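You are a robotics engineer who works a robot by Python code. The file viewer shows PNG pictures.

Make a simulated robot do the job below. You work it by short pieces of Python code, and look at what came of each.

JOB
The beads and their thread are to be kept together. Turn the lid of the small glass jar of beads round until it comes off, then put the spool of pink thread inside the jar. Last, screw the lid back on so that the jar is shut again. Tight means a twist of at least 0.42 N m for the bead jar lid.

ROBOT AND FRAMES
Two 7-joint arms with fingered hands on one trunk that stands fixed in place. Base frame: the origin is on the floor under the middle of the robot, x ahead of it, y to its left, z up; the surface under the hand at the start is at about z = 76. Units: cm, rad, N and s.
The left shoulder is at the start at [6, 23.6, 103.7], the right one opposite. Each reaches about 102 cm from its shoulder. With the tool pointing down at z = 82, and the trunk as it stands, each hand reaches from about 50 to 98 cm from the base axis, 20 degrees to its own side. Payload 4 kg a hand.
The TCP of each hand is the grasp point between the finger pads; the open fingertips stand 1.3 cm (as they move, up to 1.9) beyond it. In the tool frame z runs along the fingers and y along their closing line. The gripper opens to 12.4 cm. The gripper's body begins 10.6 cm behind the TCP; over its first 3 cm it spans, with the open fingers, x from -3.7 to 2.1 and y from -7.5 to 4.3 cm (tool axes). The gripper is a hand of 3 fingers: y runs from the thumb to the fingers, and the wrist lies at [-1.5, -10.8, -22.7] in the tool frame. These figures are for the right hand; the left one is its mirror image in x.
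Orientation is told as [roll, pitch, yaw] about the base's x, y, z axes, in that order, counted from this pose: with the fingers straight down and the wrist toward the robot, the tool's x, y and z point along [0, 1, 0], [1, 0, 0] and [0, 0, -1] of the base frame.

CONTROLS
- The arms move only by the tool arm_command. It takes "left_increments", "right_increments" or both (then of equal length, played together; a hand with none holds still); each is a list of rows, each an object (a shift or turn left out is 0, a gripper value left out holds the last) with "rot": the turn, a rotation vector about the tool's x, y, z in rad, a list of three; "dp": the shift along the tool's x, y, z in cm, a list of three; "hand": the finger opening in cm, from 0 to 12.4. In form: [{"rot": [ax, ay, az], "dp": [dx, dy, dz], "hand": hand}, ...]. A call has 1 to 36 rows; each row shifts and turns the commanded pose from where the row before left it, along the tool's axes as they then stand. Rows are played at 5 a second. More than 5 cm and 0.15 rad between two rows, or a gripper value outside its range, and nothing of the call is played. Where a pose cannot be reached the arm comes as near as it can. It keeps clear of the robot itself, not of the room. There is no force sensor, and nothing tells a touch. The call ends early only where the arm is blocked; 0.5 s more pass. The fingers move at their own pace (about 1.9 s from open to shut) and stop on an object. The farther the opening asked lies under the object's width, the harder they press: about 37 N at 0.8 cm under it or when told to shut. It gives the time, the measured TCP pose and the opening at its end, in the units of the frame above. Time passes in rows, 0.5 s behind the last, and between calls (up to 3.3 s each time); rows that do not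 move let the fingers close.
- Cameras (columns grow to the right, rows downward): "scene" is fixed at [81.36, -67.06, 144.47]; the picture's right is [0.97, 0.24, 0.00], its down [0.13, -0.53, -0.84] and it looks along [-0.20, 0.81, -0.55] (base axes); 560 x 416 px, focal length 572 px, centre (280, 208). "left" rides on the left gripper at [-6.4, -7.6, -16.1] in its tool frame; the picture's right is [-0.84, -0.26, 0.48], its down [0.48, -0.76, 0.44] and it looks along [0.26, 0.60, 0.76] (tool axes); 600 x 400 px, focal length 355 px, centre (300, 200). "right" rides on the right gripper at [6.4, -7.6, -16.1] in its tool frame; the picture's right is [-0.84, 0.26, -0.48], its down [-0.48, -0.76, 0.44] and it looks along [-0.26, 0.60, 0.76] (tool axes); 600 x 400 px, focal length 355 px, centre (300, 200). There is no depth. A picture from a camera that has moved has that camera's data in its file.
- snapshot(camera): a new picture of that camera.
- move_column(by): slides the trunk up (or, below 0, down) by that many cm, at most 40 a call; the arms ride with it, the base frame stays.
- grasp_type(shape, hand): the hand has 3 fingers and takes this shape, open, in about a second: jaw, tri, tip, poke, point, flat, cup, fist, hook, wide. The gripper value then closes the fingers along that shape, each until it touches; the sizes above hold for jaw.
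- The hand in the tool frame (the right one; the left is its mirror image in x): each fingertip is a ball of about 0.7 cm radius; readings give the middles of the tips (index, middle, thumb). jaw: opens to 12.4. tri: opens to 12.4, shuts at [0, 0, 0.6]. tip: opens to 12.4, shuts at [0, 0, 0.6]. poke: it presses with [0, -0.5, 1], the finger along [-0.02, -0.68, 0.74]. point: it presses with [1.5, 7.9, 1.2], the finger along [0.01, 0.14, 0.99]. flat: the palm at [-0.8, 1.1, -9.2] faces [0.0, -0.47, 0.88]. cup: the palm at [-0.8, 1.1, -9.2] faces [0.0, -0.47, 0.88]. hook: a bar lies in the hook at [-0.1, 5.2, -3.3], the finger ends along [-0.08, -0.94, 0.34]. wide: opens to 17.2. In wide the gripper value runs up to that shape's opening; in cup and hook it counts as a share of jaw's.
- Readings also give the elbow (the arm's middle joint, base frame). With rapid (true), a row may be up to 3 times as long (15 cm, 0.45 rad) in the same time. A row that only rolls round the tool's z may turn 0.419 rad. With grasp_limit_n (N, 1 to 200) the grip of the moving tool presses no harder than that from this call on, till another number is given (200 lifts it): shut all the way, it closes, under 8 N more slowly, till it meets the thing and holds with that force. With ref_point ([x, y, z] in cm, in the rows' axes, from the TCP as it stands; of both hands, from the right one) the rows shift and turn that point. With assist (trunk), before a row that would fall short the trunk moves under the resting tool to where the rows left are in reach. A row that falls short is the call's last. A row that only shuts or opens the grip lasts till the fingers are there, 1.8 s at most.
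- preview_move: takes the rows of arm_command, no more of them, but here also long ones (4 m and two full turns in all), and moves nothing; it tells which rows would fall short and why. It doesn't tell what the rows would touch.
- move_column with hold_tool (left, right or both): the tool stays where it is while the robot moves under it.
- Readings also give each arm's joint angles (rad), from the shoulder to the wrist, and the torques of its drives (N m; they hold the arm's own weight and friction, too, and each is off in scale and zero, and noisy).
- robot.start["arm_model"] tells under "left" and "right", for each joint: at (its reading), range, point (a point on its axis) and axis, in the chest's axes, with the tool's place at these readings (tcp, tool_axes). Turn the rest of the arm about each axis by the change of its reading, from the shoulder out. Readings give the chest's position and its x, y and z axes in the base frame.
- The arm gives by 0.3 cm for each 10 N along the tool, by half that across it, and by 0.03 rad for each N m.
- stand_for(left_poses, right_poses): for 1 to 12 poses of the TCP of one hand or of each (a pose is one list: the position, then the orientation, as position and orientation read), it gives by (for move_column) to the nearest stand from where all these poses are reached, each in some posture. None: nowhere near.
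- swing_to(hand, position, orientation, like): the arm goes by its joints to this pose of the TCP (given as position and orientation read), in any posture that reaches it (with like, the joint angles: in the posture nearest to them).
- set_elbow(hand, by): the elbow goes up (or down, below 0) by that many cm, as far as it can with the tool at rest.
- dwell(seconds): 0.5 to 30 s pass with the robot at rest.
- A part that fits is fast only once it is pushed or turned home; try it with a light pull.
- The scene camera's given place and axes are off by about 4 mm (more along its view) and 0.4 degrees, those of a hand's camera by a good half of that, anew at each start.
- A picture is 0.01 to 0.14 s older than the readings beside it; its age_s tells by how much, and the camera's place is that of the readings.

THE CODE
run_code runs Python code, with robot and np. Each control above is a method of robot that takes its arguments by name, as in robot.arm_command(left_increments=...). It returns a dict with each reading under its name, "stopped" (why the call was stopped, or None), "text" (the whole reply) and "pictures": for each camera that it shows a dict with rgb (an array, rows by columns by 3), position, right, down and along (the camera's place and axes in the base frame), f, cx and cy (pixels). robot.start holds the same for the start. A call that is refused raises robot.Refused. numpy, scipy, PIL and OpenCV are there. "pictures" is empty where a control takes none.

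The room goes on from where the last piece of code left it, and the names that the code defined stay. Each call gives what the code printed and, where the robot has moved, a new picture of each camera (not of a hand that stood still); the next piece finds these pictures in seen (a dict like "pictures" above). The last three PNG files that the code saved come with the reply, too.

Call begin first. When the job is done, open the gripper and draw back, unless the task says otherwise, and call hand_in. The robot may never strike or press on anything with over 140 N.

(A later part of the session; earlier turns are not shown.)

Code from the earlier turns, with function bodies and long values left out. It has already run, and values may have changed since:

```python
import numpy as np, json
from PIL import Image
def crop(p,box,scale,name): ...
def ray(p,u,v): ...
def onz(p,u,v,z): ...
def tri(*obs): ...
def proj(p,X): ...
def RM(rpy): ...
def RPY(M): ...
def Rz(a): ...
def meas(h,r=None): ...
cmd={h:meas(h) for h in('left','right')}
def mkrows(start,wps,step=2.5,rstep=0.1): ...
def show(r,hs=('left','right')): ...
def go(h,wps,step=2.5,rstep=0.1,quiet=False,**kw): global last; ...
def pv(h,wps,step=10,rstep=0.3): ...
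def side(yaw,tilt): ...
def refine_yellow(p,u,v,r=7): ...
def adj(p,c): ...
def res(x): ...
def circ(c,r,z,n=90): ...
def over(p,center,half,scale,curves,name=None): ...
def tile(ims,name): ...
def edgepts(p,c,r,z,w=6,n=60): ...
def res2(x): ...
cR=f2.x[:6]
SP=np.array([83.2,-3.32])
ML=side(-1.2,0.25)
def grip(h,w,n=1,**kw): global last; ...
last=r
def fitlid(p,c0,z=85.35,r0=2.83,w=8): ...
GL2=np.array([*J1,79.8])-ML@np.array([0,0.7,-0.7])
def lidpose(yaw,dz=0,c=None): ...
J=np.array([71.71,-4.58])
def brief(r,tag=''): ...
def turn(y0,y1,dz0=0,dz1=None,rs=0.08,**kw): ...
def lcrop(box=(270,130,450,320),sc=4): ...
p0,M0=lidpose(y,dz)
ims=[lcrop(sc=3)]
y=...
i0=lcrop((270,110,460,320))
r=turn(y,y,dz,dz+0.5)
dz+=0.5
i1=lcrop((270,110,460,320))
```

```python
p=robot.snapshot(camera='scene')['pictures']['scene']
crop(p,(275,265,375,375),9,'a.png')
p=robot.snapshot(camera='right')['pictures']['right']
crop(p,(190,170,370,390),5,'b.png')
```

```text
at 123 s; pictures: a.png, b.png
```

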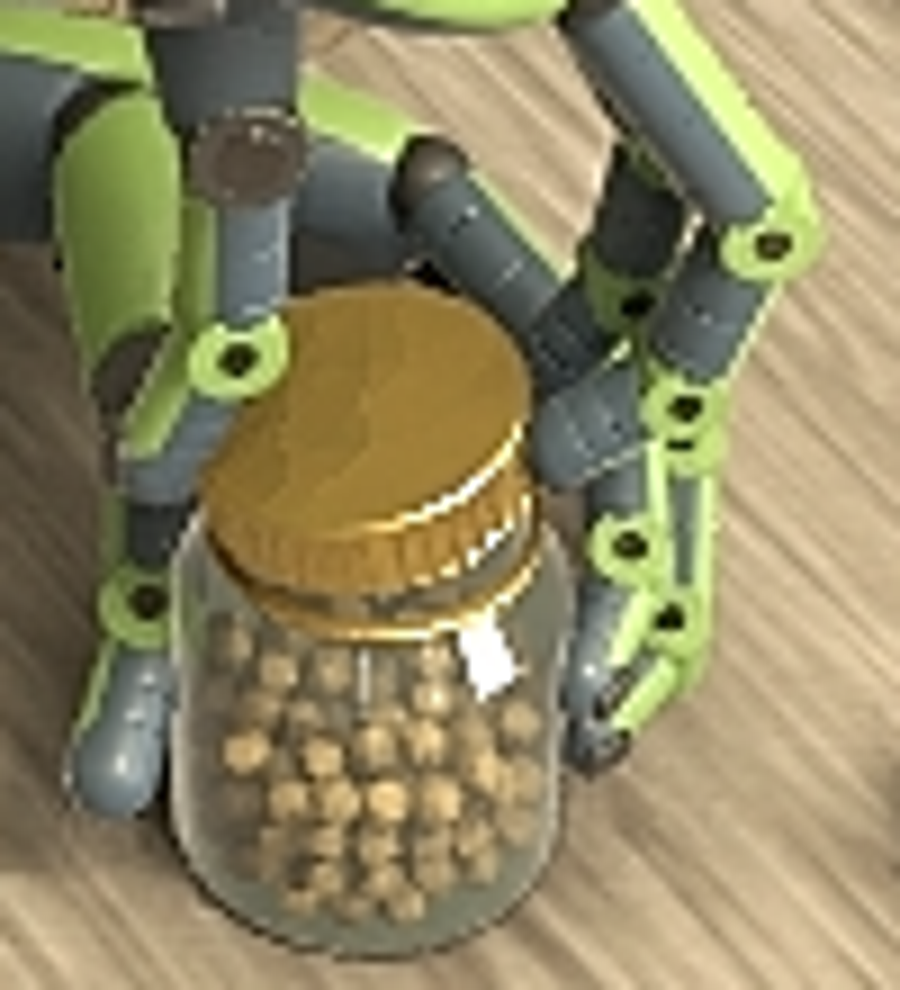

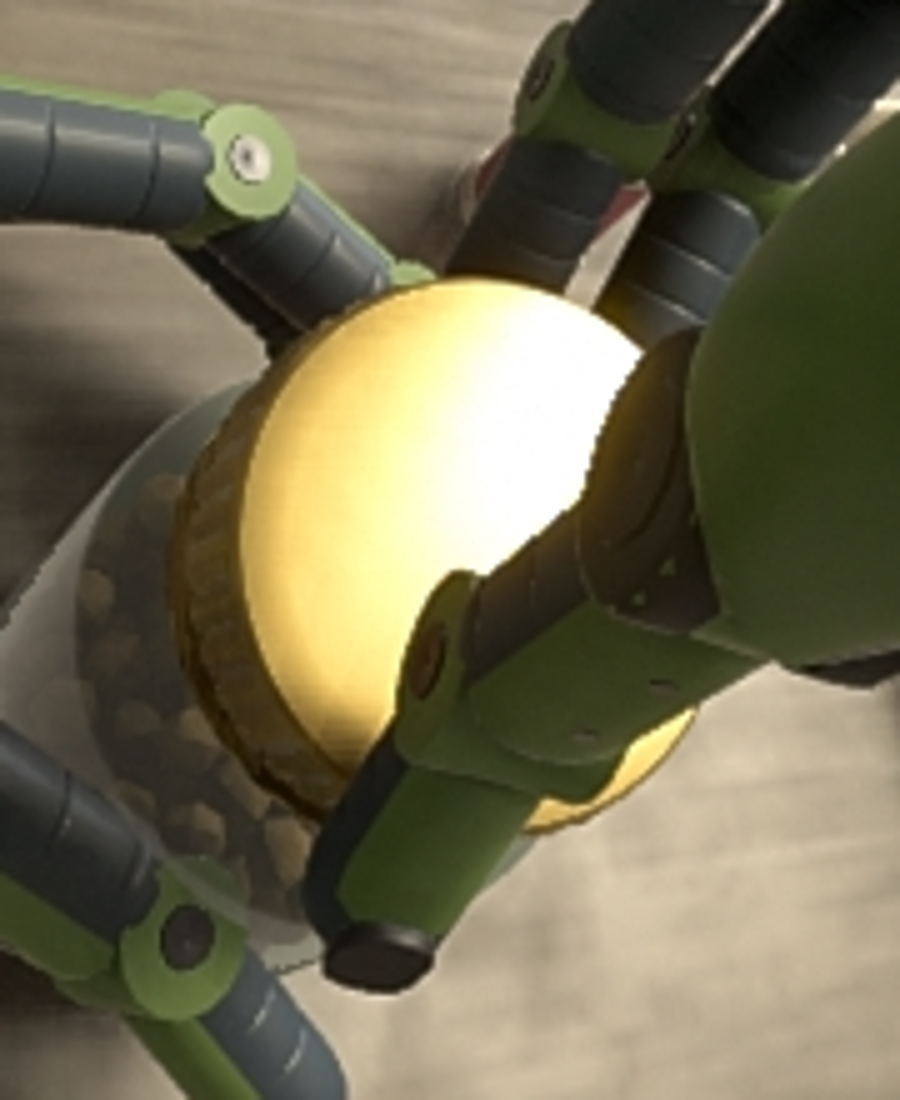

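```python
r=grip('right',0,n=2,grasp_limit_n=8)
r=go('right',[lidpose(y,0.55)],step=0.2);dz=0.55
r=grip('right',6.4,n=2)
r=grip('right',8.6,n=1)
p=robot.snapshot(camera='scene')['pictures']['scene']
crop(p,(275,265,375,375),7,'a.png')
lcrop((270,110,460,320)).save('b.png')
```

```text
t 124.1 stopped None
right [71.27 -4.82 85.82] [ 0.    -0.073  0.302] w 5.34 err [-0.077 -0.128  0.07 ] [ 0.001 -0.003  0.002]
   q [-0.363, 0.75, -0.14, 1.749, -1.524, 0.157, 1.335] tau [-8.93, -19.42, 2.61, -5.04, 0.25, -0.42, -0.01]
   tips [[0.84, 3.41, 0.51], [-0.87, 3.35, 0.53], [0.03, -3.37, 0.67]]
t 125.2 stopped None
right [71.23 -4.86 85.68] [ 0.    -0.074  0.302] w 5.61 err [-0.117 -0.168  0.43 ] [ 0.001 -0.004  0.002]
   q [-0.372, 0.757, -0.155, 1.749, -1.564, 0.148, 1.381] tau [-7.65, -14.53, 2.26, -2.12, 0.44, -0.39, -0.17]
t 126.3 stopped None
right [71.21 -4.85 85.16] [ 0.   -0.07  0.3 ] w 6.57 err [-0.137 -0.158 -0.09 ] [-0.  0. -0.]
   q [-0.375, 0.761, -0.159, 1.749, -1.576, 0.148, 1.396] tau [-8.58, -21.04, 2.36, -7.05, 0.15, -0.1, -0.04]
   tips [[0.66, 3.9, 0.46], [-0.9, 3.87, 0.38], [-0.02, -3.86, 0.7]]
t 127.3 stopped None
right [71.22 -4.86 85.18] [ 0.   -0.07  0.3 ] w 8.65 err [-0.127 -0.168 -0.07 ] [-0.  0. -0.]
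   q [-0.375, 0.761, -0.159, 1.749, -1.576, 0.148, 1.396] tau [-8.56, -21.05, 2.31, -6.79, 0.16, -0.23, -0.08]
   tips [[0.8, 4.97, 0.47], [-0.91, 5.06, 0.44], [-0.02, -5.04, 0.38]]
at 127 s; pictures: scene, right, a.png, b.png
```

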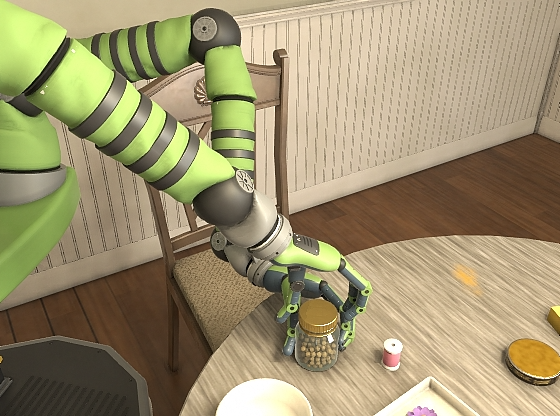

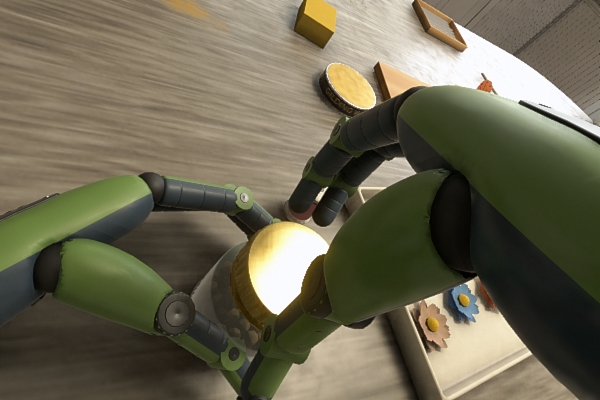

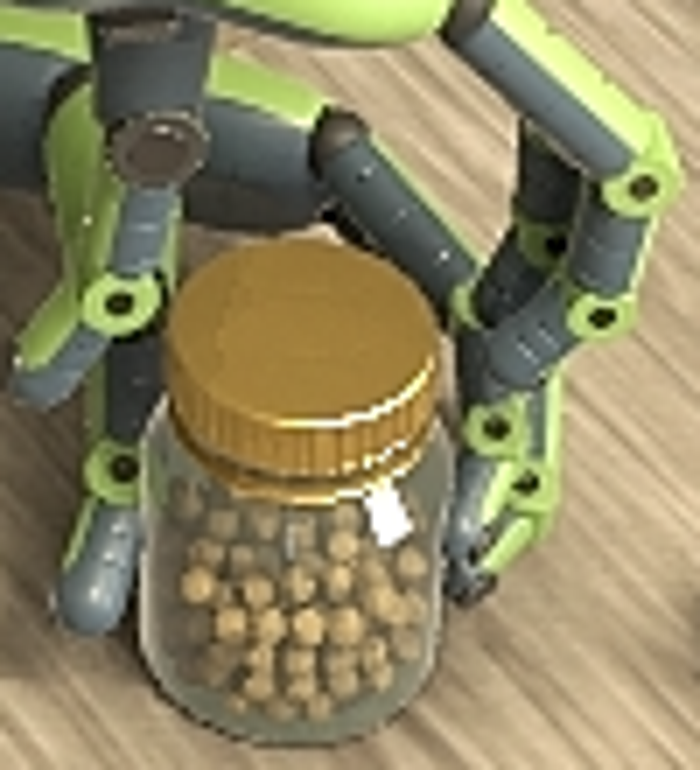

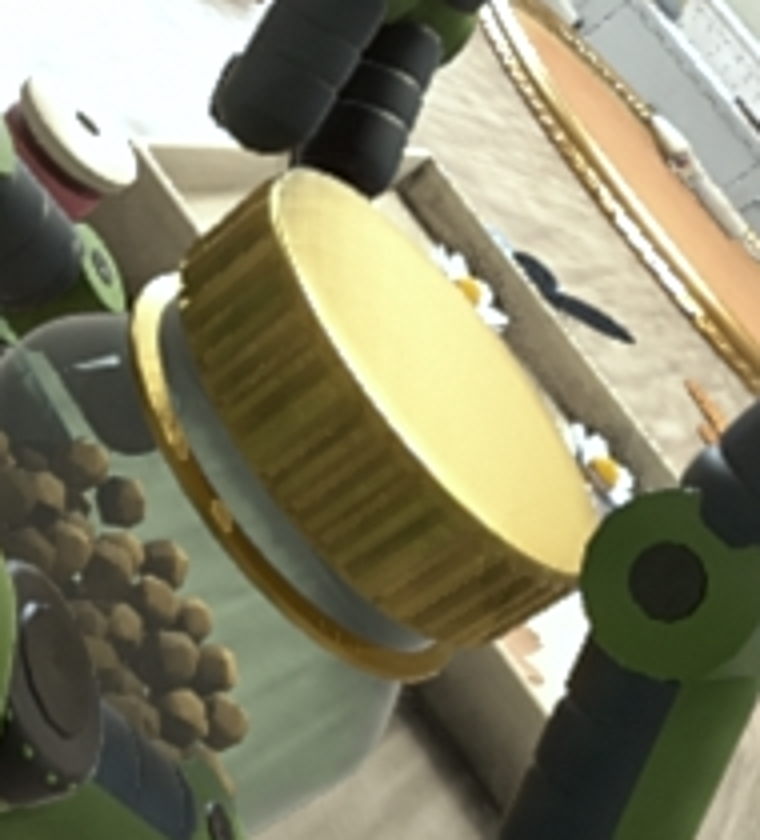

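```python
c,M=meas('right');tips=np.array(last['right_fingertips'])
def onplane(p,u,v,P0,n):
    o,d=ray(p,u,v);return o+d*((P0-o)@n)/(d@n)
print('pred tips px',(proj(p,[c+M@t for t in tips])-[275,265])*7)
for nm,(u,v),xo in [('IP',(120,303),-0.8),('MCP',(155,148),-1.1),('ttip',(42,378),0),('DIP',(601,317),-1.6),('mtip',(510,365),-0.9)]:
    X=onplane(p,275+u/7+1,265+v/7-5.5,c+M[:,0]*xo,M[:,0]);print(nm,M.T@(X-c))
go('right',[lidpose(y,9)],step=2)
r=robot.set_elbow(hand='right',by=8);last=r;print(r['right_elbow'],r['right_joint angles'])
y=1.3
r=go('right',[lidpose(y,9)],rstep=0.1);print(r['right_elbow'])
robot.dwell(seconds=1)
p=robot.snapshot(camera='right')['pictures']['right'];J3=fitlid(p,J,z=85.65)
over(adj(p,cR),[*J,83],90,5,[circ(J3,2.83,85.65)],'a.png')
```

```text
pred tips px [[509.716 281.666]
 [526.39  336.047]
 [ 47.808 347.259]]
IP [-0.8   -3.238 -2.507]
MCP [-1.1   -2.304 -6.873]
ttip [ 0.    -4.999  0.175]
DIP [-1.6    6.654 -1.659]
mtip [-0.9    4.864  0.147]
t 128.8 stopped None
right [70.94 -4.98 93.89] [ 0.    -0.069  0.301] w 8.65 err [-0.407 -0.288  0.19 ] [-0.     0.001  0.001]
   q [-0.222, 0.634, 0.117, 1.709, -1.154, 0.356, 0.885] tau [-7.75, -20.59, 4.13, -7.94, 0.11, -0.51, -0.14]
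[30.59, -23.94, 135.04] [-0.436, 0.639, -0.178, 1.709, -0.792, 0.243, 0.623]
t 133.2 stopped None
right [71.32 -5.11 93.72] [-0.001 -0.071  1.307] w 8.66 err [-0.288 -0.164  0.02 ] [ 0.001 -0.001  0.007]
   q [0.344, 0.956, 0.894, 1.365, -0.531, 0.838, -0.838] tau [-10.1, -24.11, 8.69, -4.1, 0.7, -0.61, -0.02]
[38.95, -38.93, 120.65]
lid [71.834 -4.572  2.835] 52 0.011276927385950763
at 134 s; pictures: scene, right, a.png
```

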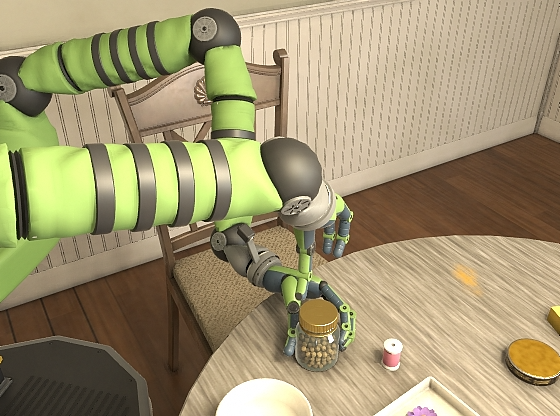

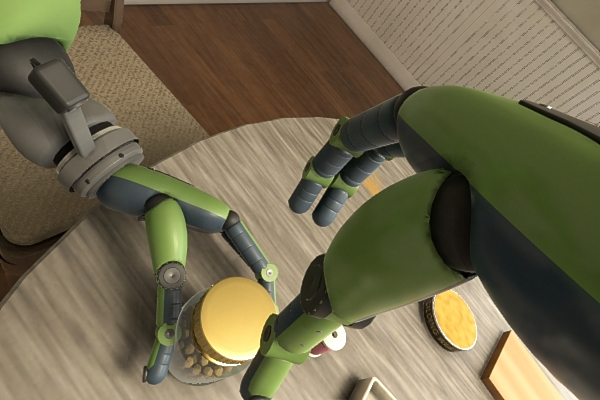

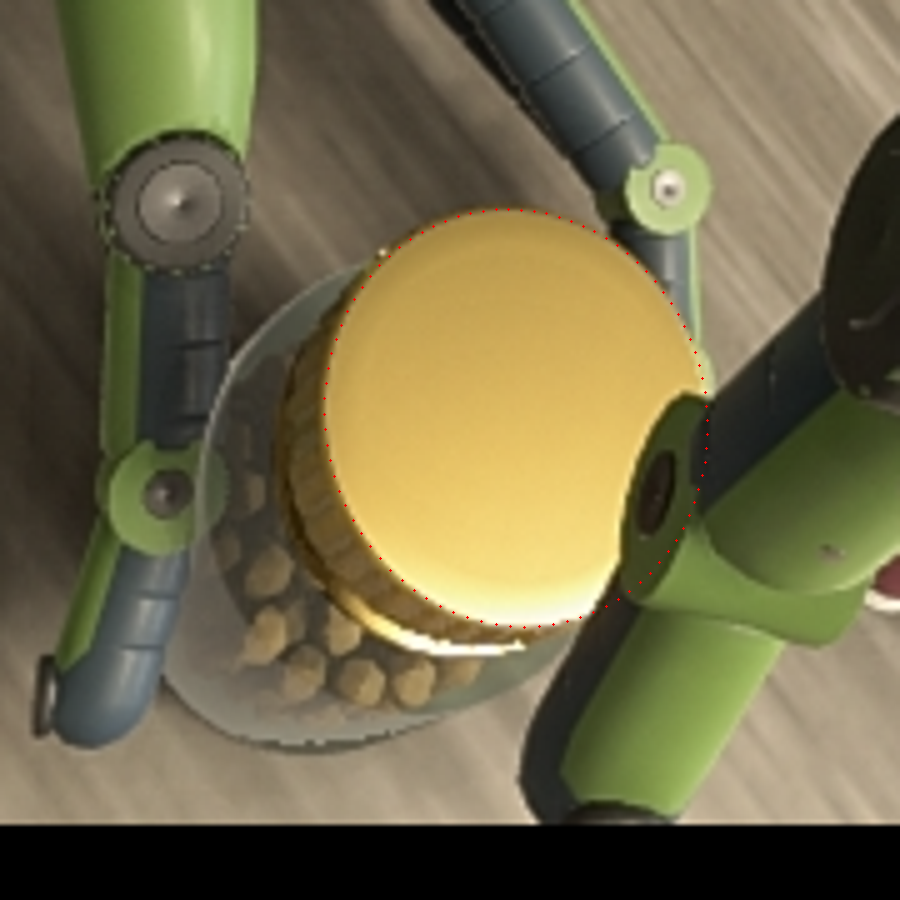

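```python
J=np.array([71.78,-4.58])
TILT=-0.32;OFF=-0.6;ZG=83.85
y=1.45
go('right',[lidpose(y,9)],step=1,rstep=0.08)
r=go('right',[lidpose(y,3)],step=1.5);print(r['right_elbow'])
e=meas('right')[0]-cmd['right'][0];e[2]=0
p0,M0=lidpose(y,0)
r=go('right',[(p0-e,M0)],step=0.7);print(p0,r['right_elbow'])
lcrop((270,80,500,340)).save('a.png')
```

```text
t 135.5 stopped None
right [71.46 -5.27 93.03] [-0.002 -0.32   1.457] w 8.66 err [-0.248 -0.094  0.18 ] [-0.    -0.002  0.006]
   q [0.515, 1.108, 1.089, 1.346, -0.422, 0.876, -1.138] tau [-9.26, -23.51, 10.26, -2.88, 1.04, -0.31, -0.12]
t 136.7 stopped None
right [71.32 -5.23 86.87] [ 0.    -0.32   1.455] w 8.66 err [-0.388 -0.054  0.02 ] [-0.    -0.     0.005]
   q [0.536, 1.182, 1.049, 1.365, -0.445, 0.815, -1.194] tau [-9.51, -24.26, 10.17, -1.58, 0.83, -0.4, -0.1]
[39.97, -43.23, 110.7]
t 138.0 stopped None
right [71.88 -5.28 83.9 ] [ 0.    -0.32   1.455] w 8.66 err [-0.215 -0.159  0.05 ] [-0.    -0.     0.005]
   q [0.545, 1.241, 1.051, 1.346, -0.489, 0.806, -1.208] tau [-9.47, -24.19, 10.25, -1.19, 0.89, -0.44, -0.17]
[71.708 -5.176 83.85 ] [40.74, -43.36, 108.76]
at 138 s; pictures: scene, right, a.png
```

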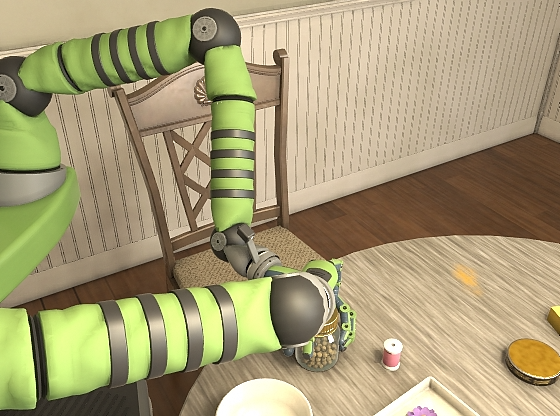

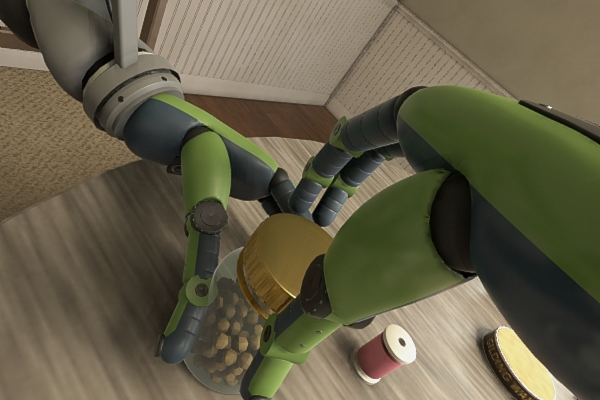

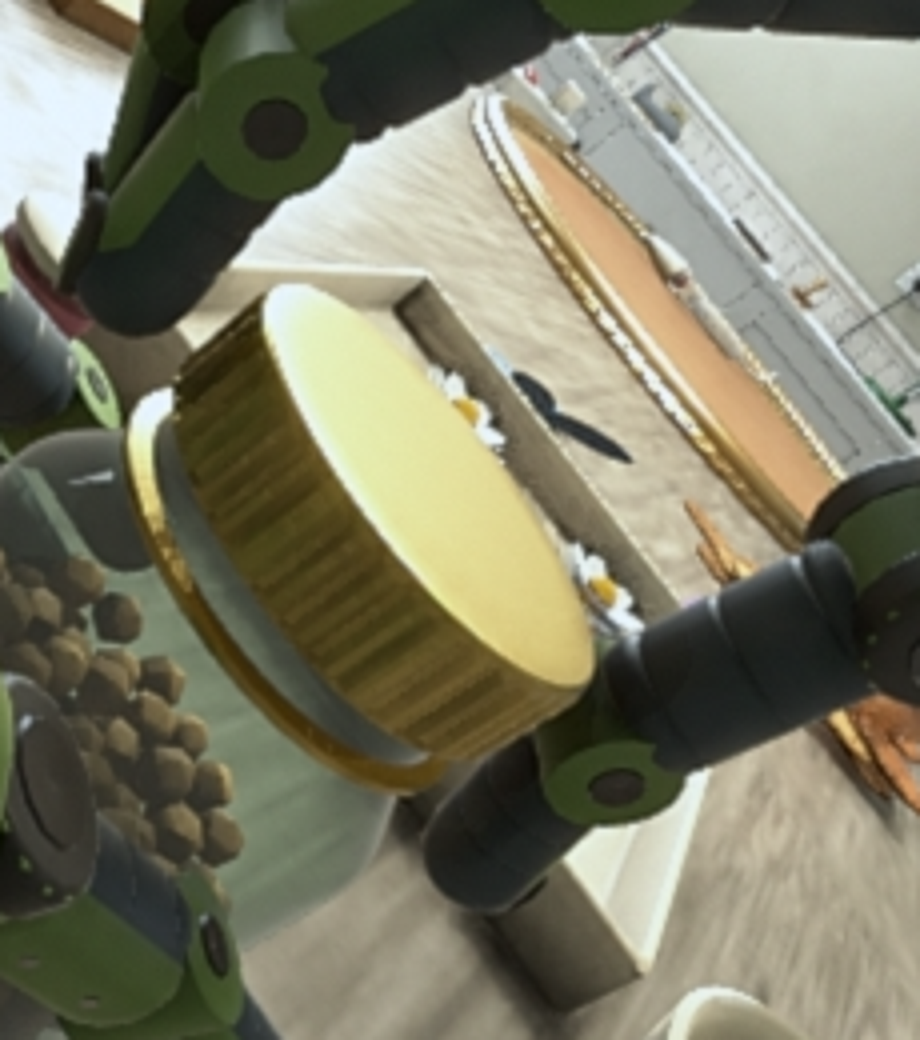

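```python
r=go('right',[(p0+[0.2,0.15,-0.05],M0)],step=0.7)
r=grip('right',0,n=4,grasp_limit_n=8)
lcrop((270,80,500,340)).save('a.png')
```

```text
t 138.5 stopped None
right [71.77 -5.23 83.84] [ 0.    -0.319  1.455] w 8.66 err [-0.138 -0.204  0.04 ] [-0.001  0.     0.005]
   q [0.545, 1.239, 1.049, 1.353, -0.49, 0.801, -1.204] tau [-9.53, -24.89, 10.23, -1.44, 0.87, -0.42, -0.04]
t 140.6 stopped None
right [71.76 -5.23 83.85] [ 0.    -0.32   1.455] w 6.51 err [-0.148 -0.204  0.05 ] [ 0.    -0.     0.005]
   q [0.546, 1.239, 1.049, 1.353, -0.49, 0.801, -1.206] tau [-9.93, -24.5, 10.03, -1.71, 0.94, -0.48, -0.1]
   tips [[0.78, 3.78, 0.48], [-0.88, 3.88, 0.55], [0.04, -4.02, 0.69]]
at 141 s; pictures: scene, right, a.png
```

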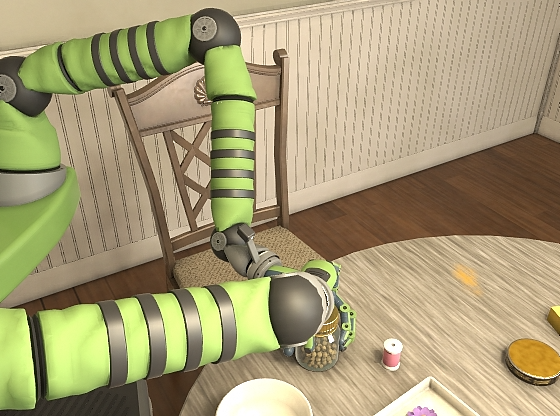

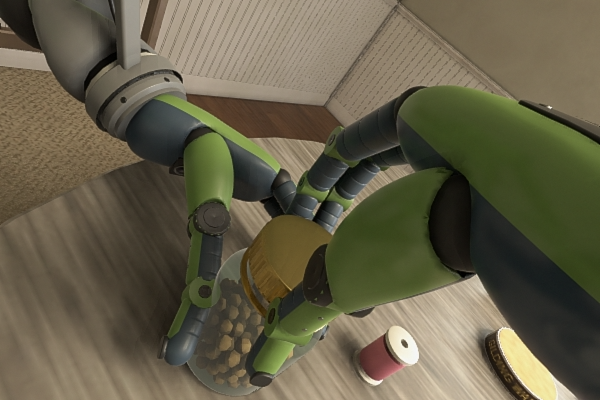

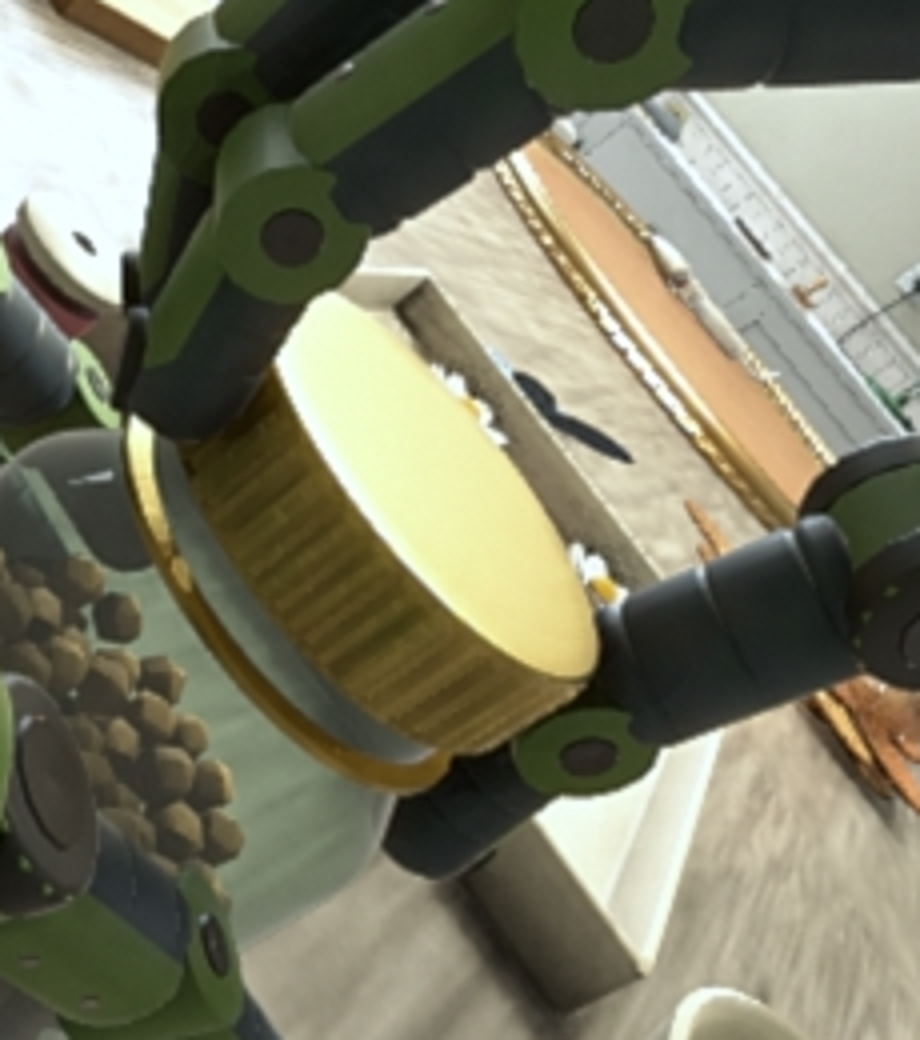

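```python
r=grip('right',0,n=2,grasp_limit_n=12)
Pg,Mg=cmd['right'];Pg=Pg.copy();Pg_meas=meas('right')
Lseat=robot.snapshot(camera='left')['pictures']['left'];Rseat=robot.snapshot(camera='right')['pictures']['right']
ims=[]
for d in (0.6,1.3,2.2):
    r=go('right',[(Pg+[0,0,d],Mg)],step=0.25);print(r['right_fingertips'])
    ims.append(lcrop((280,80,500,330),3))
    if abs(meas('right')[0][2]-cmd['right'][0][2])>0.35: break
tile(ims,'a.png')
```

```text
t 141.6 stopped None
right [71.75 -5.24 83.83] [-0.002 -0.32   1.455] w 6.4 err [-0.158 -0.214  0.03 ] [-0.    -0.002  0.004]
   q [0.546, 1.239, 1.049, 1.354, -0.49, 0.799, -1.206] tau [-9.79, -23.12, 9.67, -0.77, 0.93, -0.36, -0.12]
   tips [[0.78, 3.78, 0.48], [-0.88, 3.88, 0.55], [0.07, -3.89, 0.68]]
t 142.6 stopped None
right [71.68 -5.15 84.39] [ 0.    -0.32   1.455] w 6.39 err [-0.228 -0.124 -0.01 ] [ 0.    -0.     0.005]
   q [0.545, 1.23, 1.052, 1.356, -0.487, 0.803, -1.199] tau [-10.1, -24.46, 10.14, -1.2, 0.96, -0.38, -0.08]
[[0.78, 3.78, 0.48], [-0.88, 3.88, 0.55], [0.07, -3.89, 0.68]]
t 143.7 stopped None
right [71.66 -5.19 85.1 ] [ 0.    -0.32   1.455] w 6.39 err [-0.248 -0.164 -0.   ] [ 0.    -0.     0.005]
   q [0.543, 1.22, 1.056, 1.354, -0.482, 0.81, -1.194] tau [-9.69, -24.51, 10.5, -1.87, 0.95, -0.24, -0.14]
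[[0.78, 3.78, 0.48], [-0.88, 3.88, 0.55], [0.07, -3.89, 0.68]]
t 144.9 stopped None
right [71.56 -5.2  85.97] [ 0.    -0.32   1.455] w 6.31 err [-0.348 -0.174 -0.03 ] [ 0.    -0.     0.005]
   q [0.539, 1.208, 1.059, 1.356, -0.476, 0.817, -1.187] tau [-9.69, -24.74, 10.08, -1.98, 1.01, -0.29, -0.05]
[[0.68, 3.78, 0.46], [-0.88, 3.88, 0.55], [-0.06, -4.01, 0.66]]
at 145 s; pictures: scene, right, a.png
```

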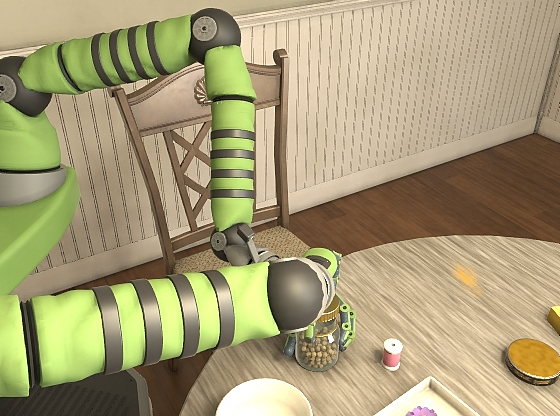

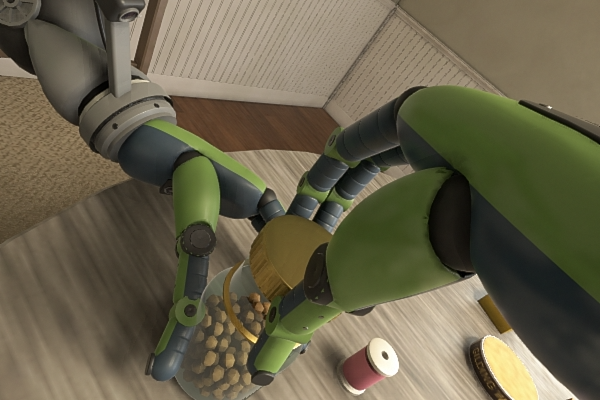

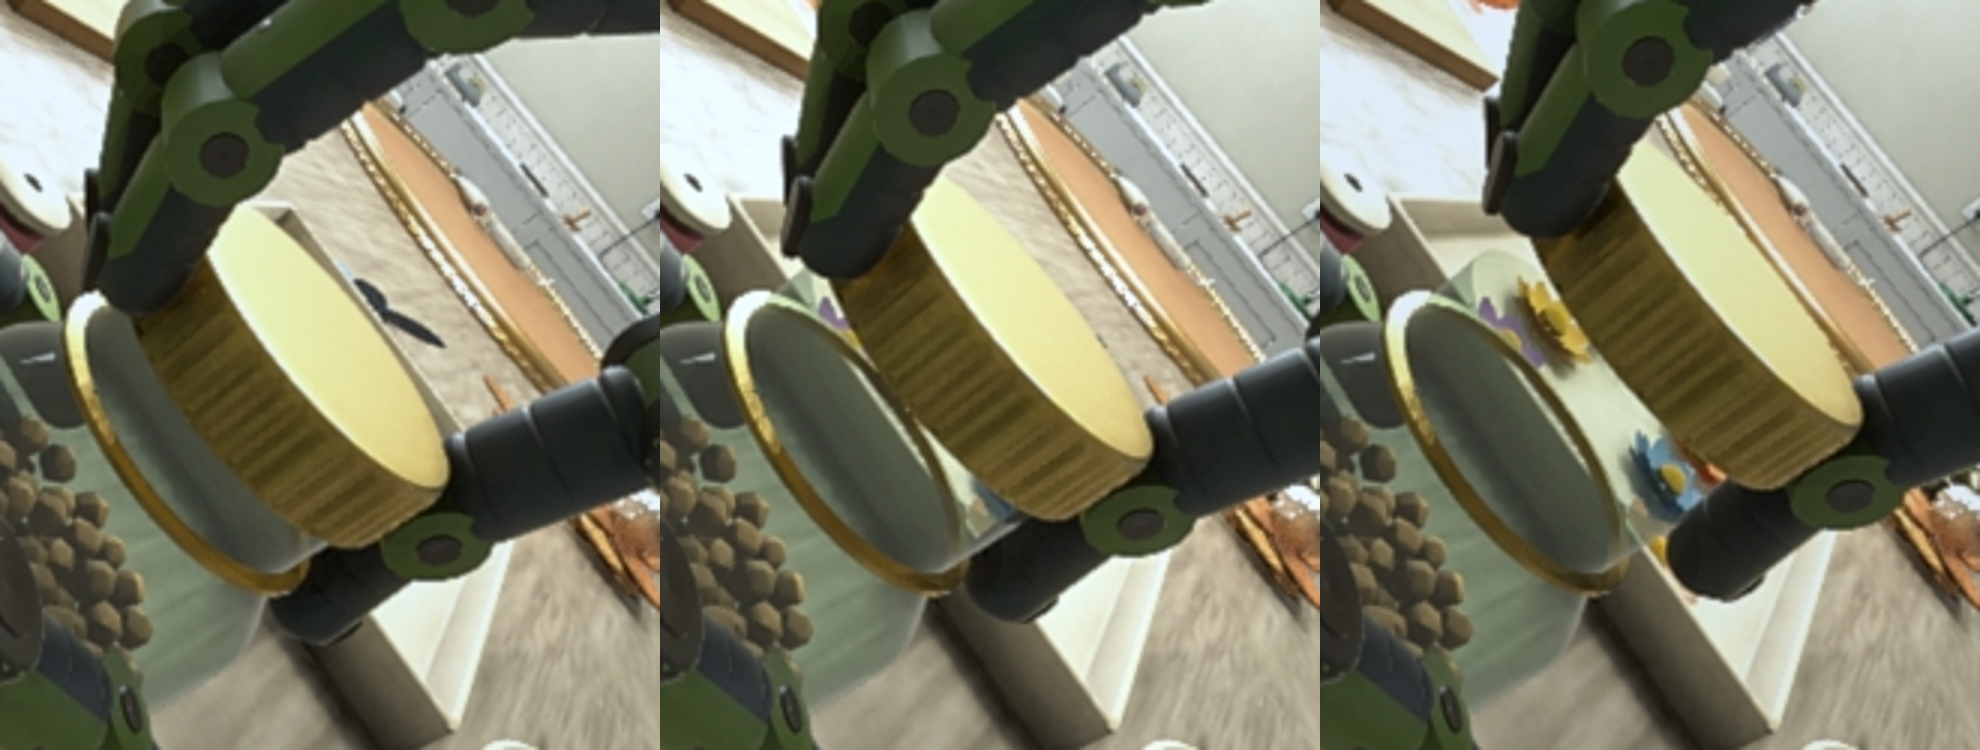

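```python
go('right',[(Pg+[0,0,7],Mg)],step=1.0)
r=go('right',[([70,-16,92],RM([0,TILT,0.9]))],step=1.2,rstep=0.06);print(r['right_elbow'],r['right_fingertips'])
robot.dwell(seconds=0.5)
p=robot.snapshot(camera='right')['pictures']['right'];Ropen=p
over(adj(p,cR),[*J,82],80,6,[circ(J,2.6,85.1,40),circ(J,2.95,83.4,40)],'a.png')
lcrop((240,130,450,340),5).save('b.png')
```

```text
t 146.4 stopped None
right [71.69 -5.2  90.85] [-0.002 -0.319  1.455] w 6.24 err [-0.218 -0.174  0.05 ] [-0.001 -0.002  0.004]
   q [0.52, 1.141, 1.084, 1.346, -0.443, 0.859, -1.148] tau [-10.15, -23.52, 10.21, -2.56, 1.04, -0.3, -0.09]
t 148.9 stopped None
right [ 69.81 -16.09  92.02] [ 0.005 -0.324  0.903] w 6.22 err [-0.19 -0.09  0.02] [0.006 0.001 0.005]
   q [0.759, 0.799, 0.969, 1.768, -0.401, 0.314, -0.81] tau [-8.02, -21.38, 9.03, -3.87, 0.47, -0.74, -0.07]
[30.32, -49.79, 121.95] [[0.79, 3.79, 0.53], [-0.75, 3.9, 0.59], [-0.11, -3.93, 0.62]]
at 149 s; pictures: scene, right, a.png, b.png
```

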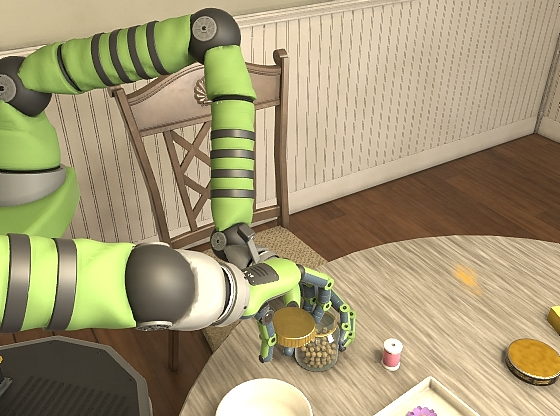

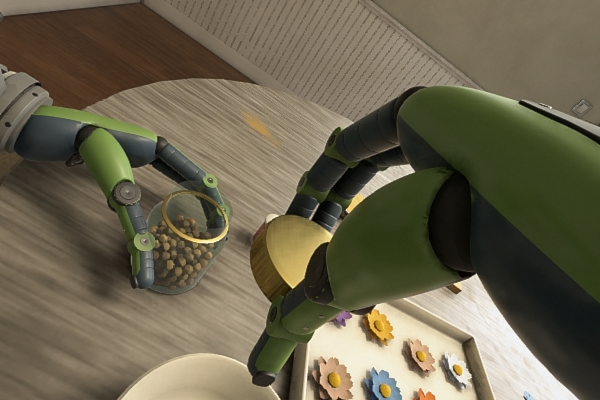

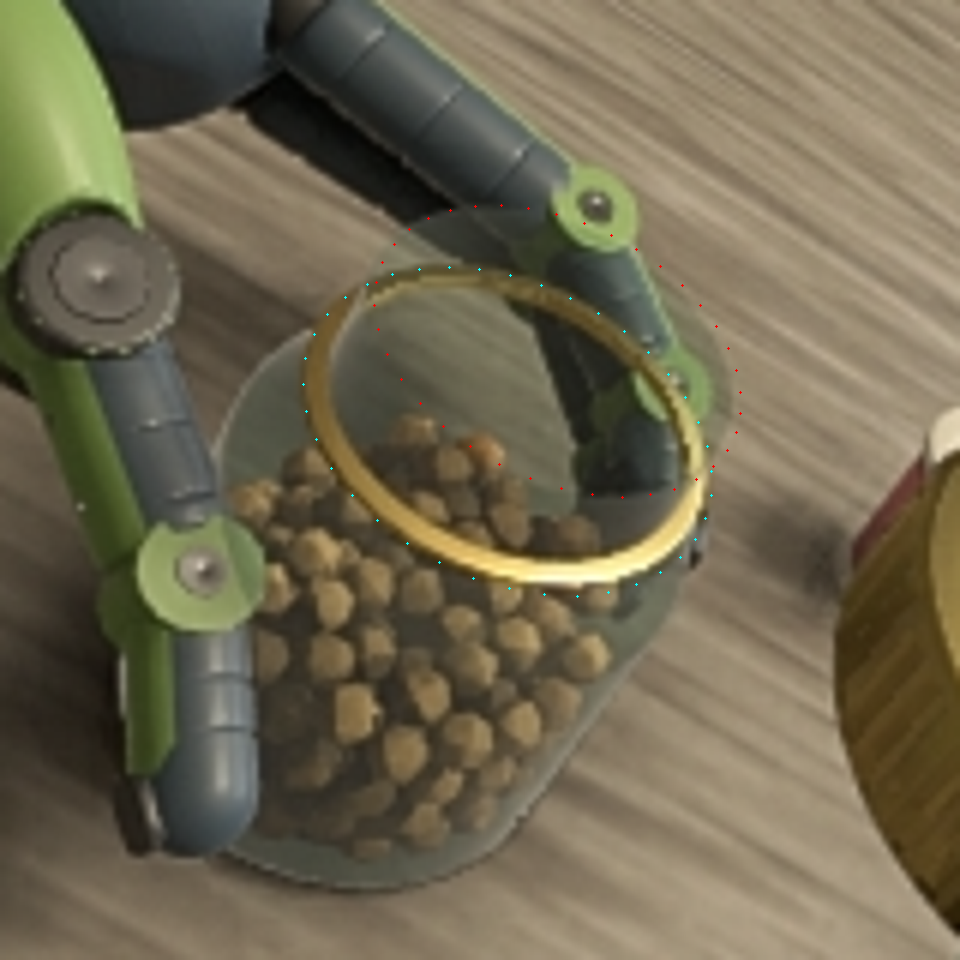

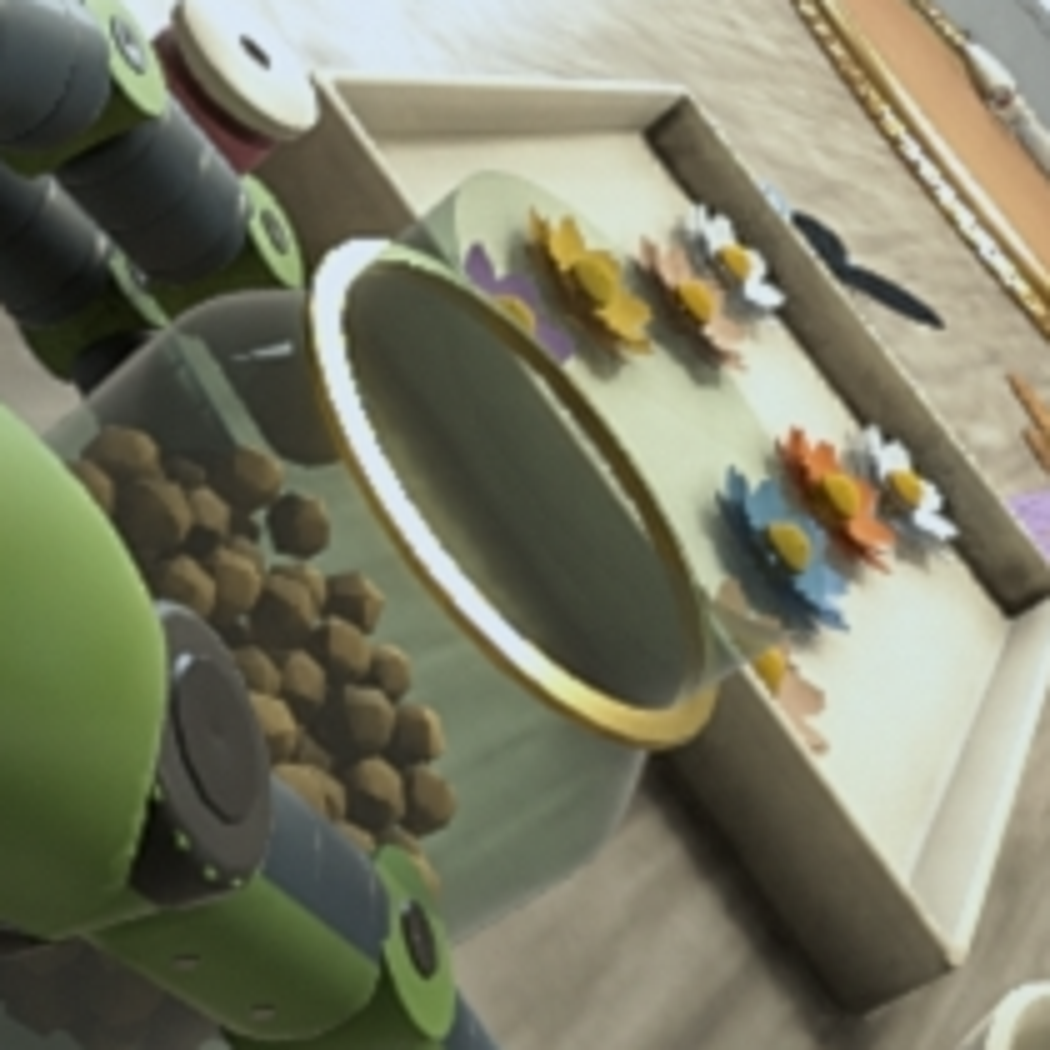

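```python
def rc(p,box=(230,195,360,325),sc=6): return Image.fromarray(p['rgb']).crop(box).resize(((box[2]-box[0])*sc,(box[3]-box[1])*sc),Image.BICUBIC)
tile([rc(Rseat),rc(Ropen)],'a.png')
for yaw in (-0.6,-1.0,-1.3):
    M=RM([0,-0.4,yaw])
    print(yaw,robot.stand_for(left_poses=[[*SP,79,*RPY(M)],[*SP,92,*RPY(M)],[*J,92,*RPY(M)],[*J,85,*RPY(M)]])['text'])
```

```text
-0.6 by: 0.0
-1.0 by: 0.0
-1.3 by: None
at 149 s; pictures: scene, a.png
```

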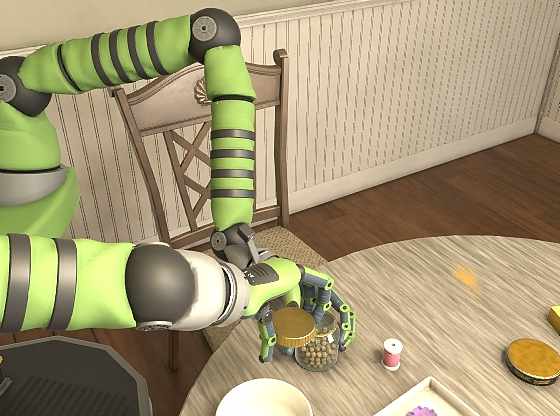

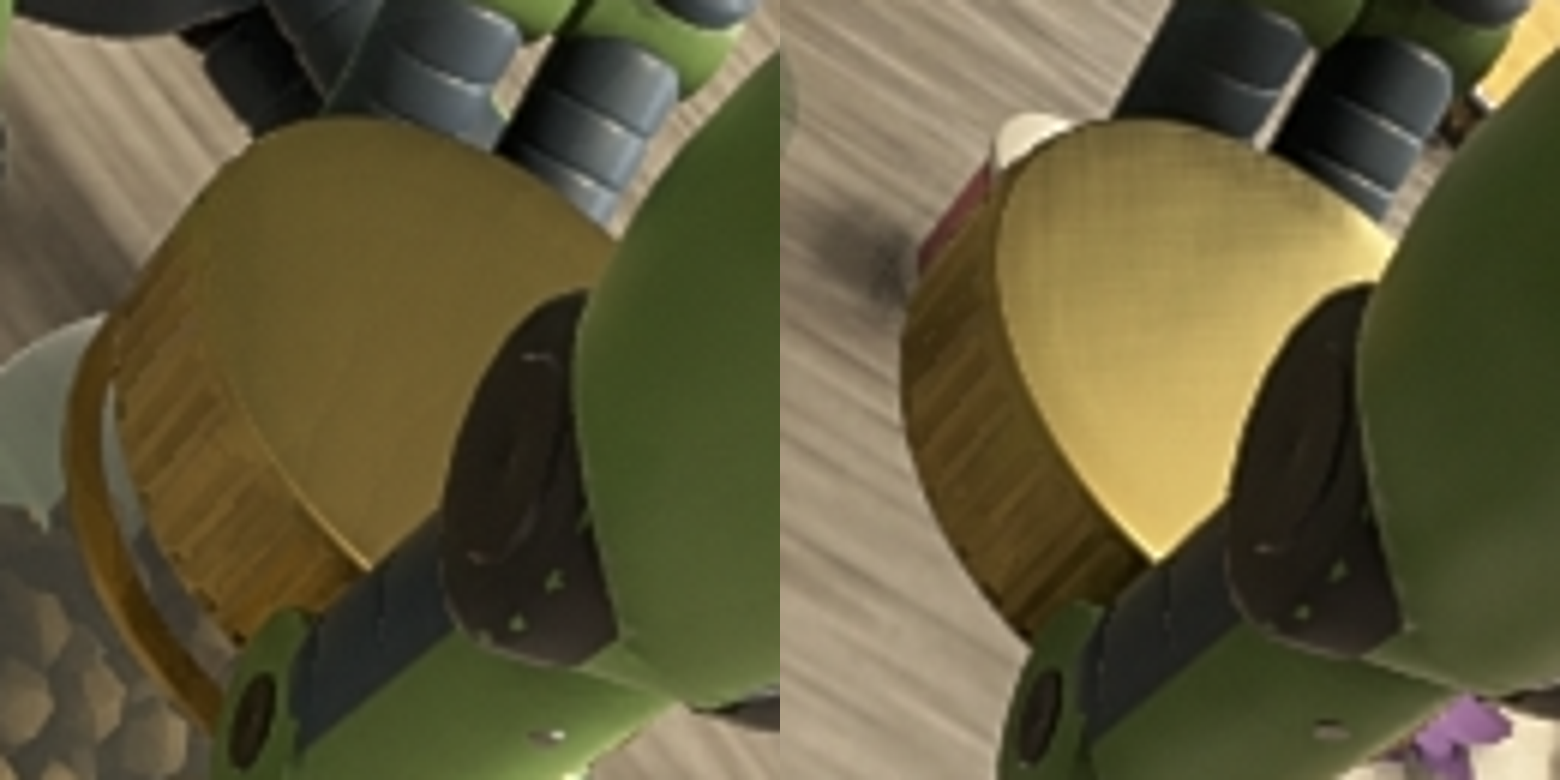

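```python
r=go('right',[([68,-27,90],RM([0,TILT,0.8]))],step=1.5,rstep=0.06);print(r['right_elbow'],r['right_fingertips'])
grip('left',0,n=1,grasp_limit_n=8)
grip('left',11.0,n=2)
r=go('left',[(GL2-9*ML[:,2],ML),(GL2-10*ML[:,2]+[0,0,12],ML)],step=1.5);print(r['left_elbow'])
```

```text
t 151.4 stopped None
right [ 67.76 -27.12  89.9 ] [ 0.005 -0.323  0.804] w 6.22 err [-0.24 -0.12 -0.1 ] [0.005 0.001 0.006]
   q [1.03, 0.798, 1.07, 1.812, -0.382, 0.342, -0.915] tau [-7.11, -20.52, 9.62, -3.92, 0.59, -0.46, -0.09]
[24.43, -54.84, 120.33] [[0.79, 3.79, 0.53], [-0.75, 3.9, 0.59], [0.03, -3.93, 0.77]]
t 153.1 stopped None
left [71.2  -5.48 79.67] [-1.322 -0.002  0.372] w 8.22 err [0.119 0.087 0.07 ] [-0.    -0.002  0.001]
   q [0.133, 1.159, 0.269, 1.864, -0.401, -0.986, 0.908] tau [-8.76, -23.74, 6.91, -2.92, -0.38, -1.05, 0.0]
   tips [[-0.9, 4.41, 0.43], [0.88, 4.51, 0.5], [0.07, -4.41, 0.69]]
t 155.3 stopped None
left [71.19 -5.43 79.67] [-1.322 -0.003  0.372] w 10.93 err [0.109 0.137 0.07 ] [-0.    -0.003  0.001]
   q [0.133, 1.159, 0.269, 1.866, -0.401, -0.986, 0.908] tau [-9.22, -22.94, 7.47, -2.66, -0.42, -1.01, -0.01]
   tips [[-0.84, 6.2, 0.48], [0.89, 6.1, 0.52], [0.04, -6.15, 0.4]]
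t 158.8 stopped None
left [67.52  3.31 94.21] [-1.322 -0.002  0.374] w 10.93 err [-0.05  -0.153  0.136] [-0.    -0.002  0.003]
   q [0.248, 0.719, 0.316, 2.15, -0.45, -0.852, 1.031] tau [-7.33, -20.18, 6.62, -3.55, -0.37, -0.94, 0.05]
[34.38, 38.6, 127.77]
at 159 s; pictures: scene, right, left
```

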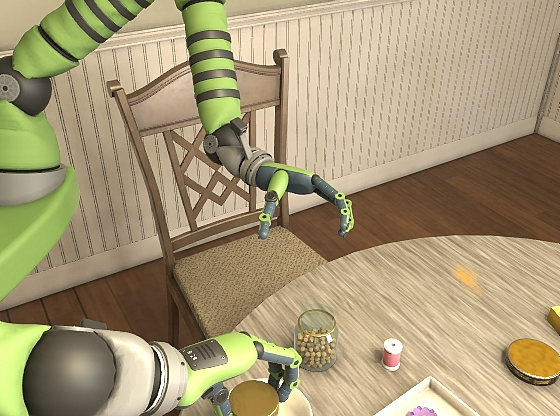

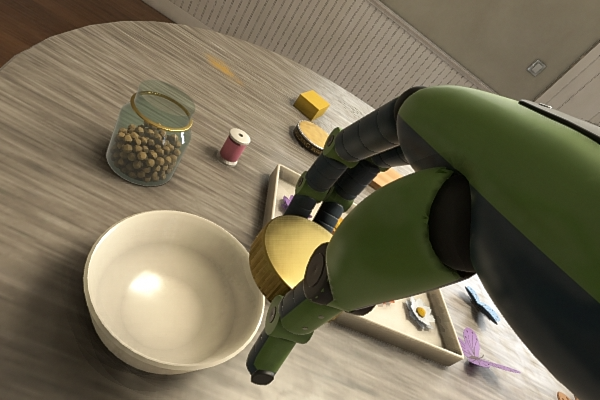

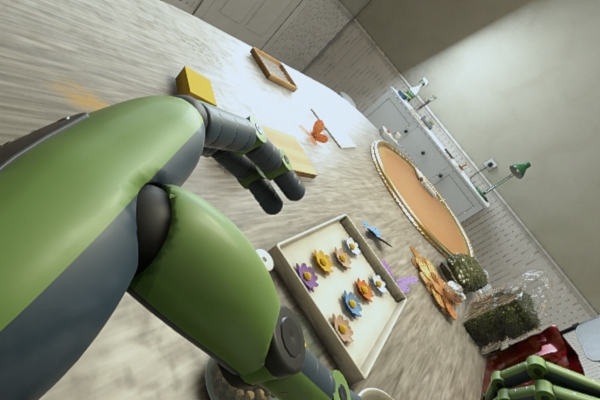

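```python
YS=-0.5;MS=RM([0,-0.1,YS])
PS=np.array([*SP,80.17])+Rz(YS)@[-0.5,0,0]
pv('left',[([76,2,96],MS),(PS+[0,0,10],MS),(PS,MS)])
r=go('left',[([76,2,96],MS,8)],step=2,rstep=0.1);print(r['left_elbow'])
robot.dwell(seconds=0.5);La=robot.snapshot(camera='left')['pictures']['left']
r=go('left',[(PS+[0,0,7],MS,7)],step=2);print(r['left_elbow'])
robot.dwell(seconds=0.5);Lb=robot.snapshot(camera='left')['pictures']['left']
cs=[circ(SP,1.38,80.62,40),circ(SP,1.38,76.4,40)]
tile([over(p,[*SP,78.5],36,10,cs) for p in (La,Lb)],'a.png')
```

```text
9 every row is in reach
left fingertips at the last pose, as now bent (base frame): [[87.8, -6.7, 80.3], [88.6, -5.1, 80.3], [77.4, -0.1, 79.2]]
t 162.6 stopped None
left [76.02  2.03 96.03] [ 0.001 -0.096 -0.499] w 8.07 err [0.02 0.03 0.03] [0.003 0.003 0.001]
   q [0.009, 0.778, 0.471, 1.471, -1.023, 0.483, 0.436] tau [-8.86, -22.79, 7.41, -7.13, 0.06, -0.67, 0.03]
[36.43, 30.91, 128.44]
t 164.9 stopped None
left [82.64 -3.   87.09] [-0.001 -0.096 -0.499] w 7.12 err [-0.121  0.08  -0.08 ] [0.001 0.004 0.001]
   q [-0.07, 1.077, 0.421, 1.159, -1.042, 0.473, 0.382] tau [-10.88, -26.73, 6.69, -6.62, -0.06, -0.8, 0.12]
[42.41, 25.0, 120.16]
at 165 s; pictures: scene, left, a.png
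```

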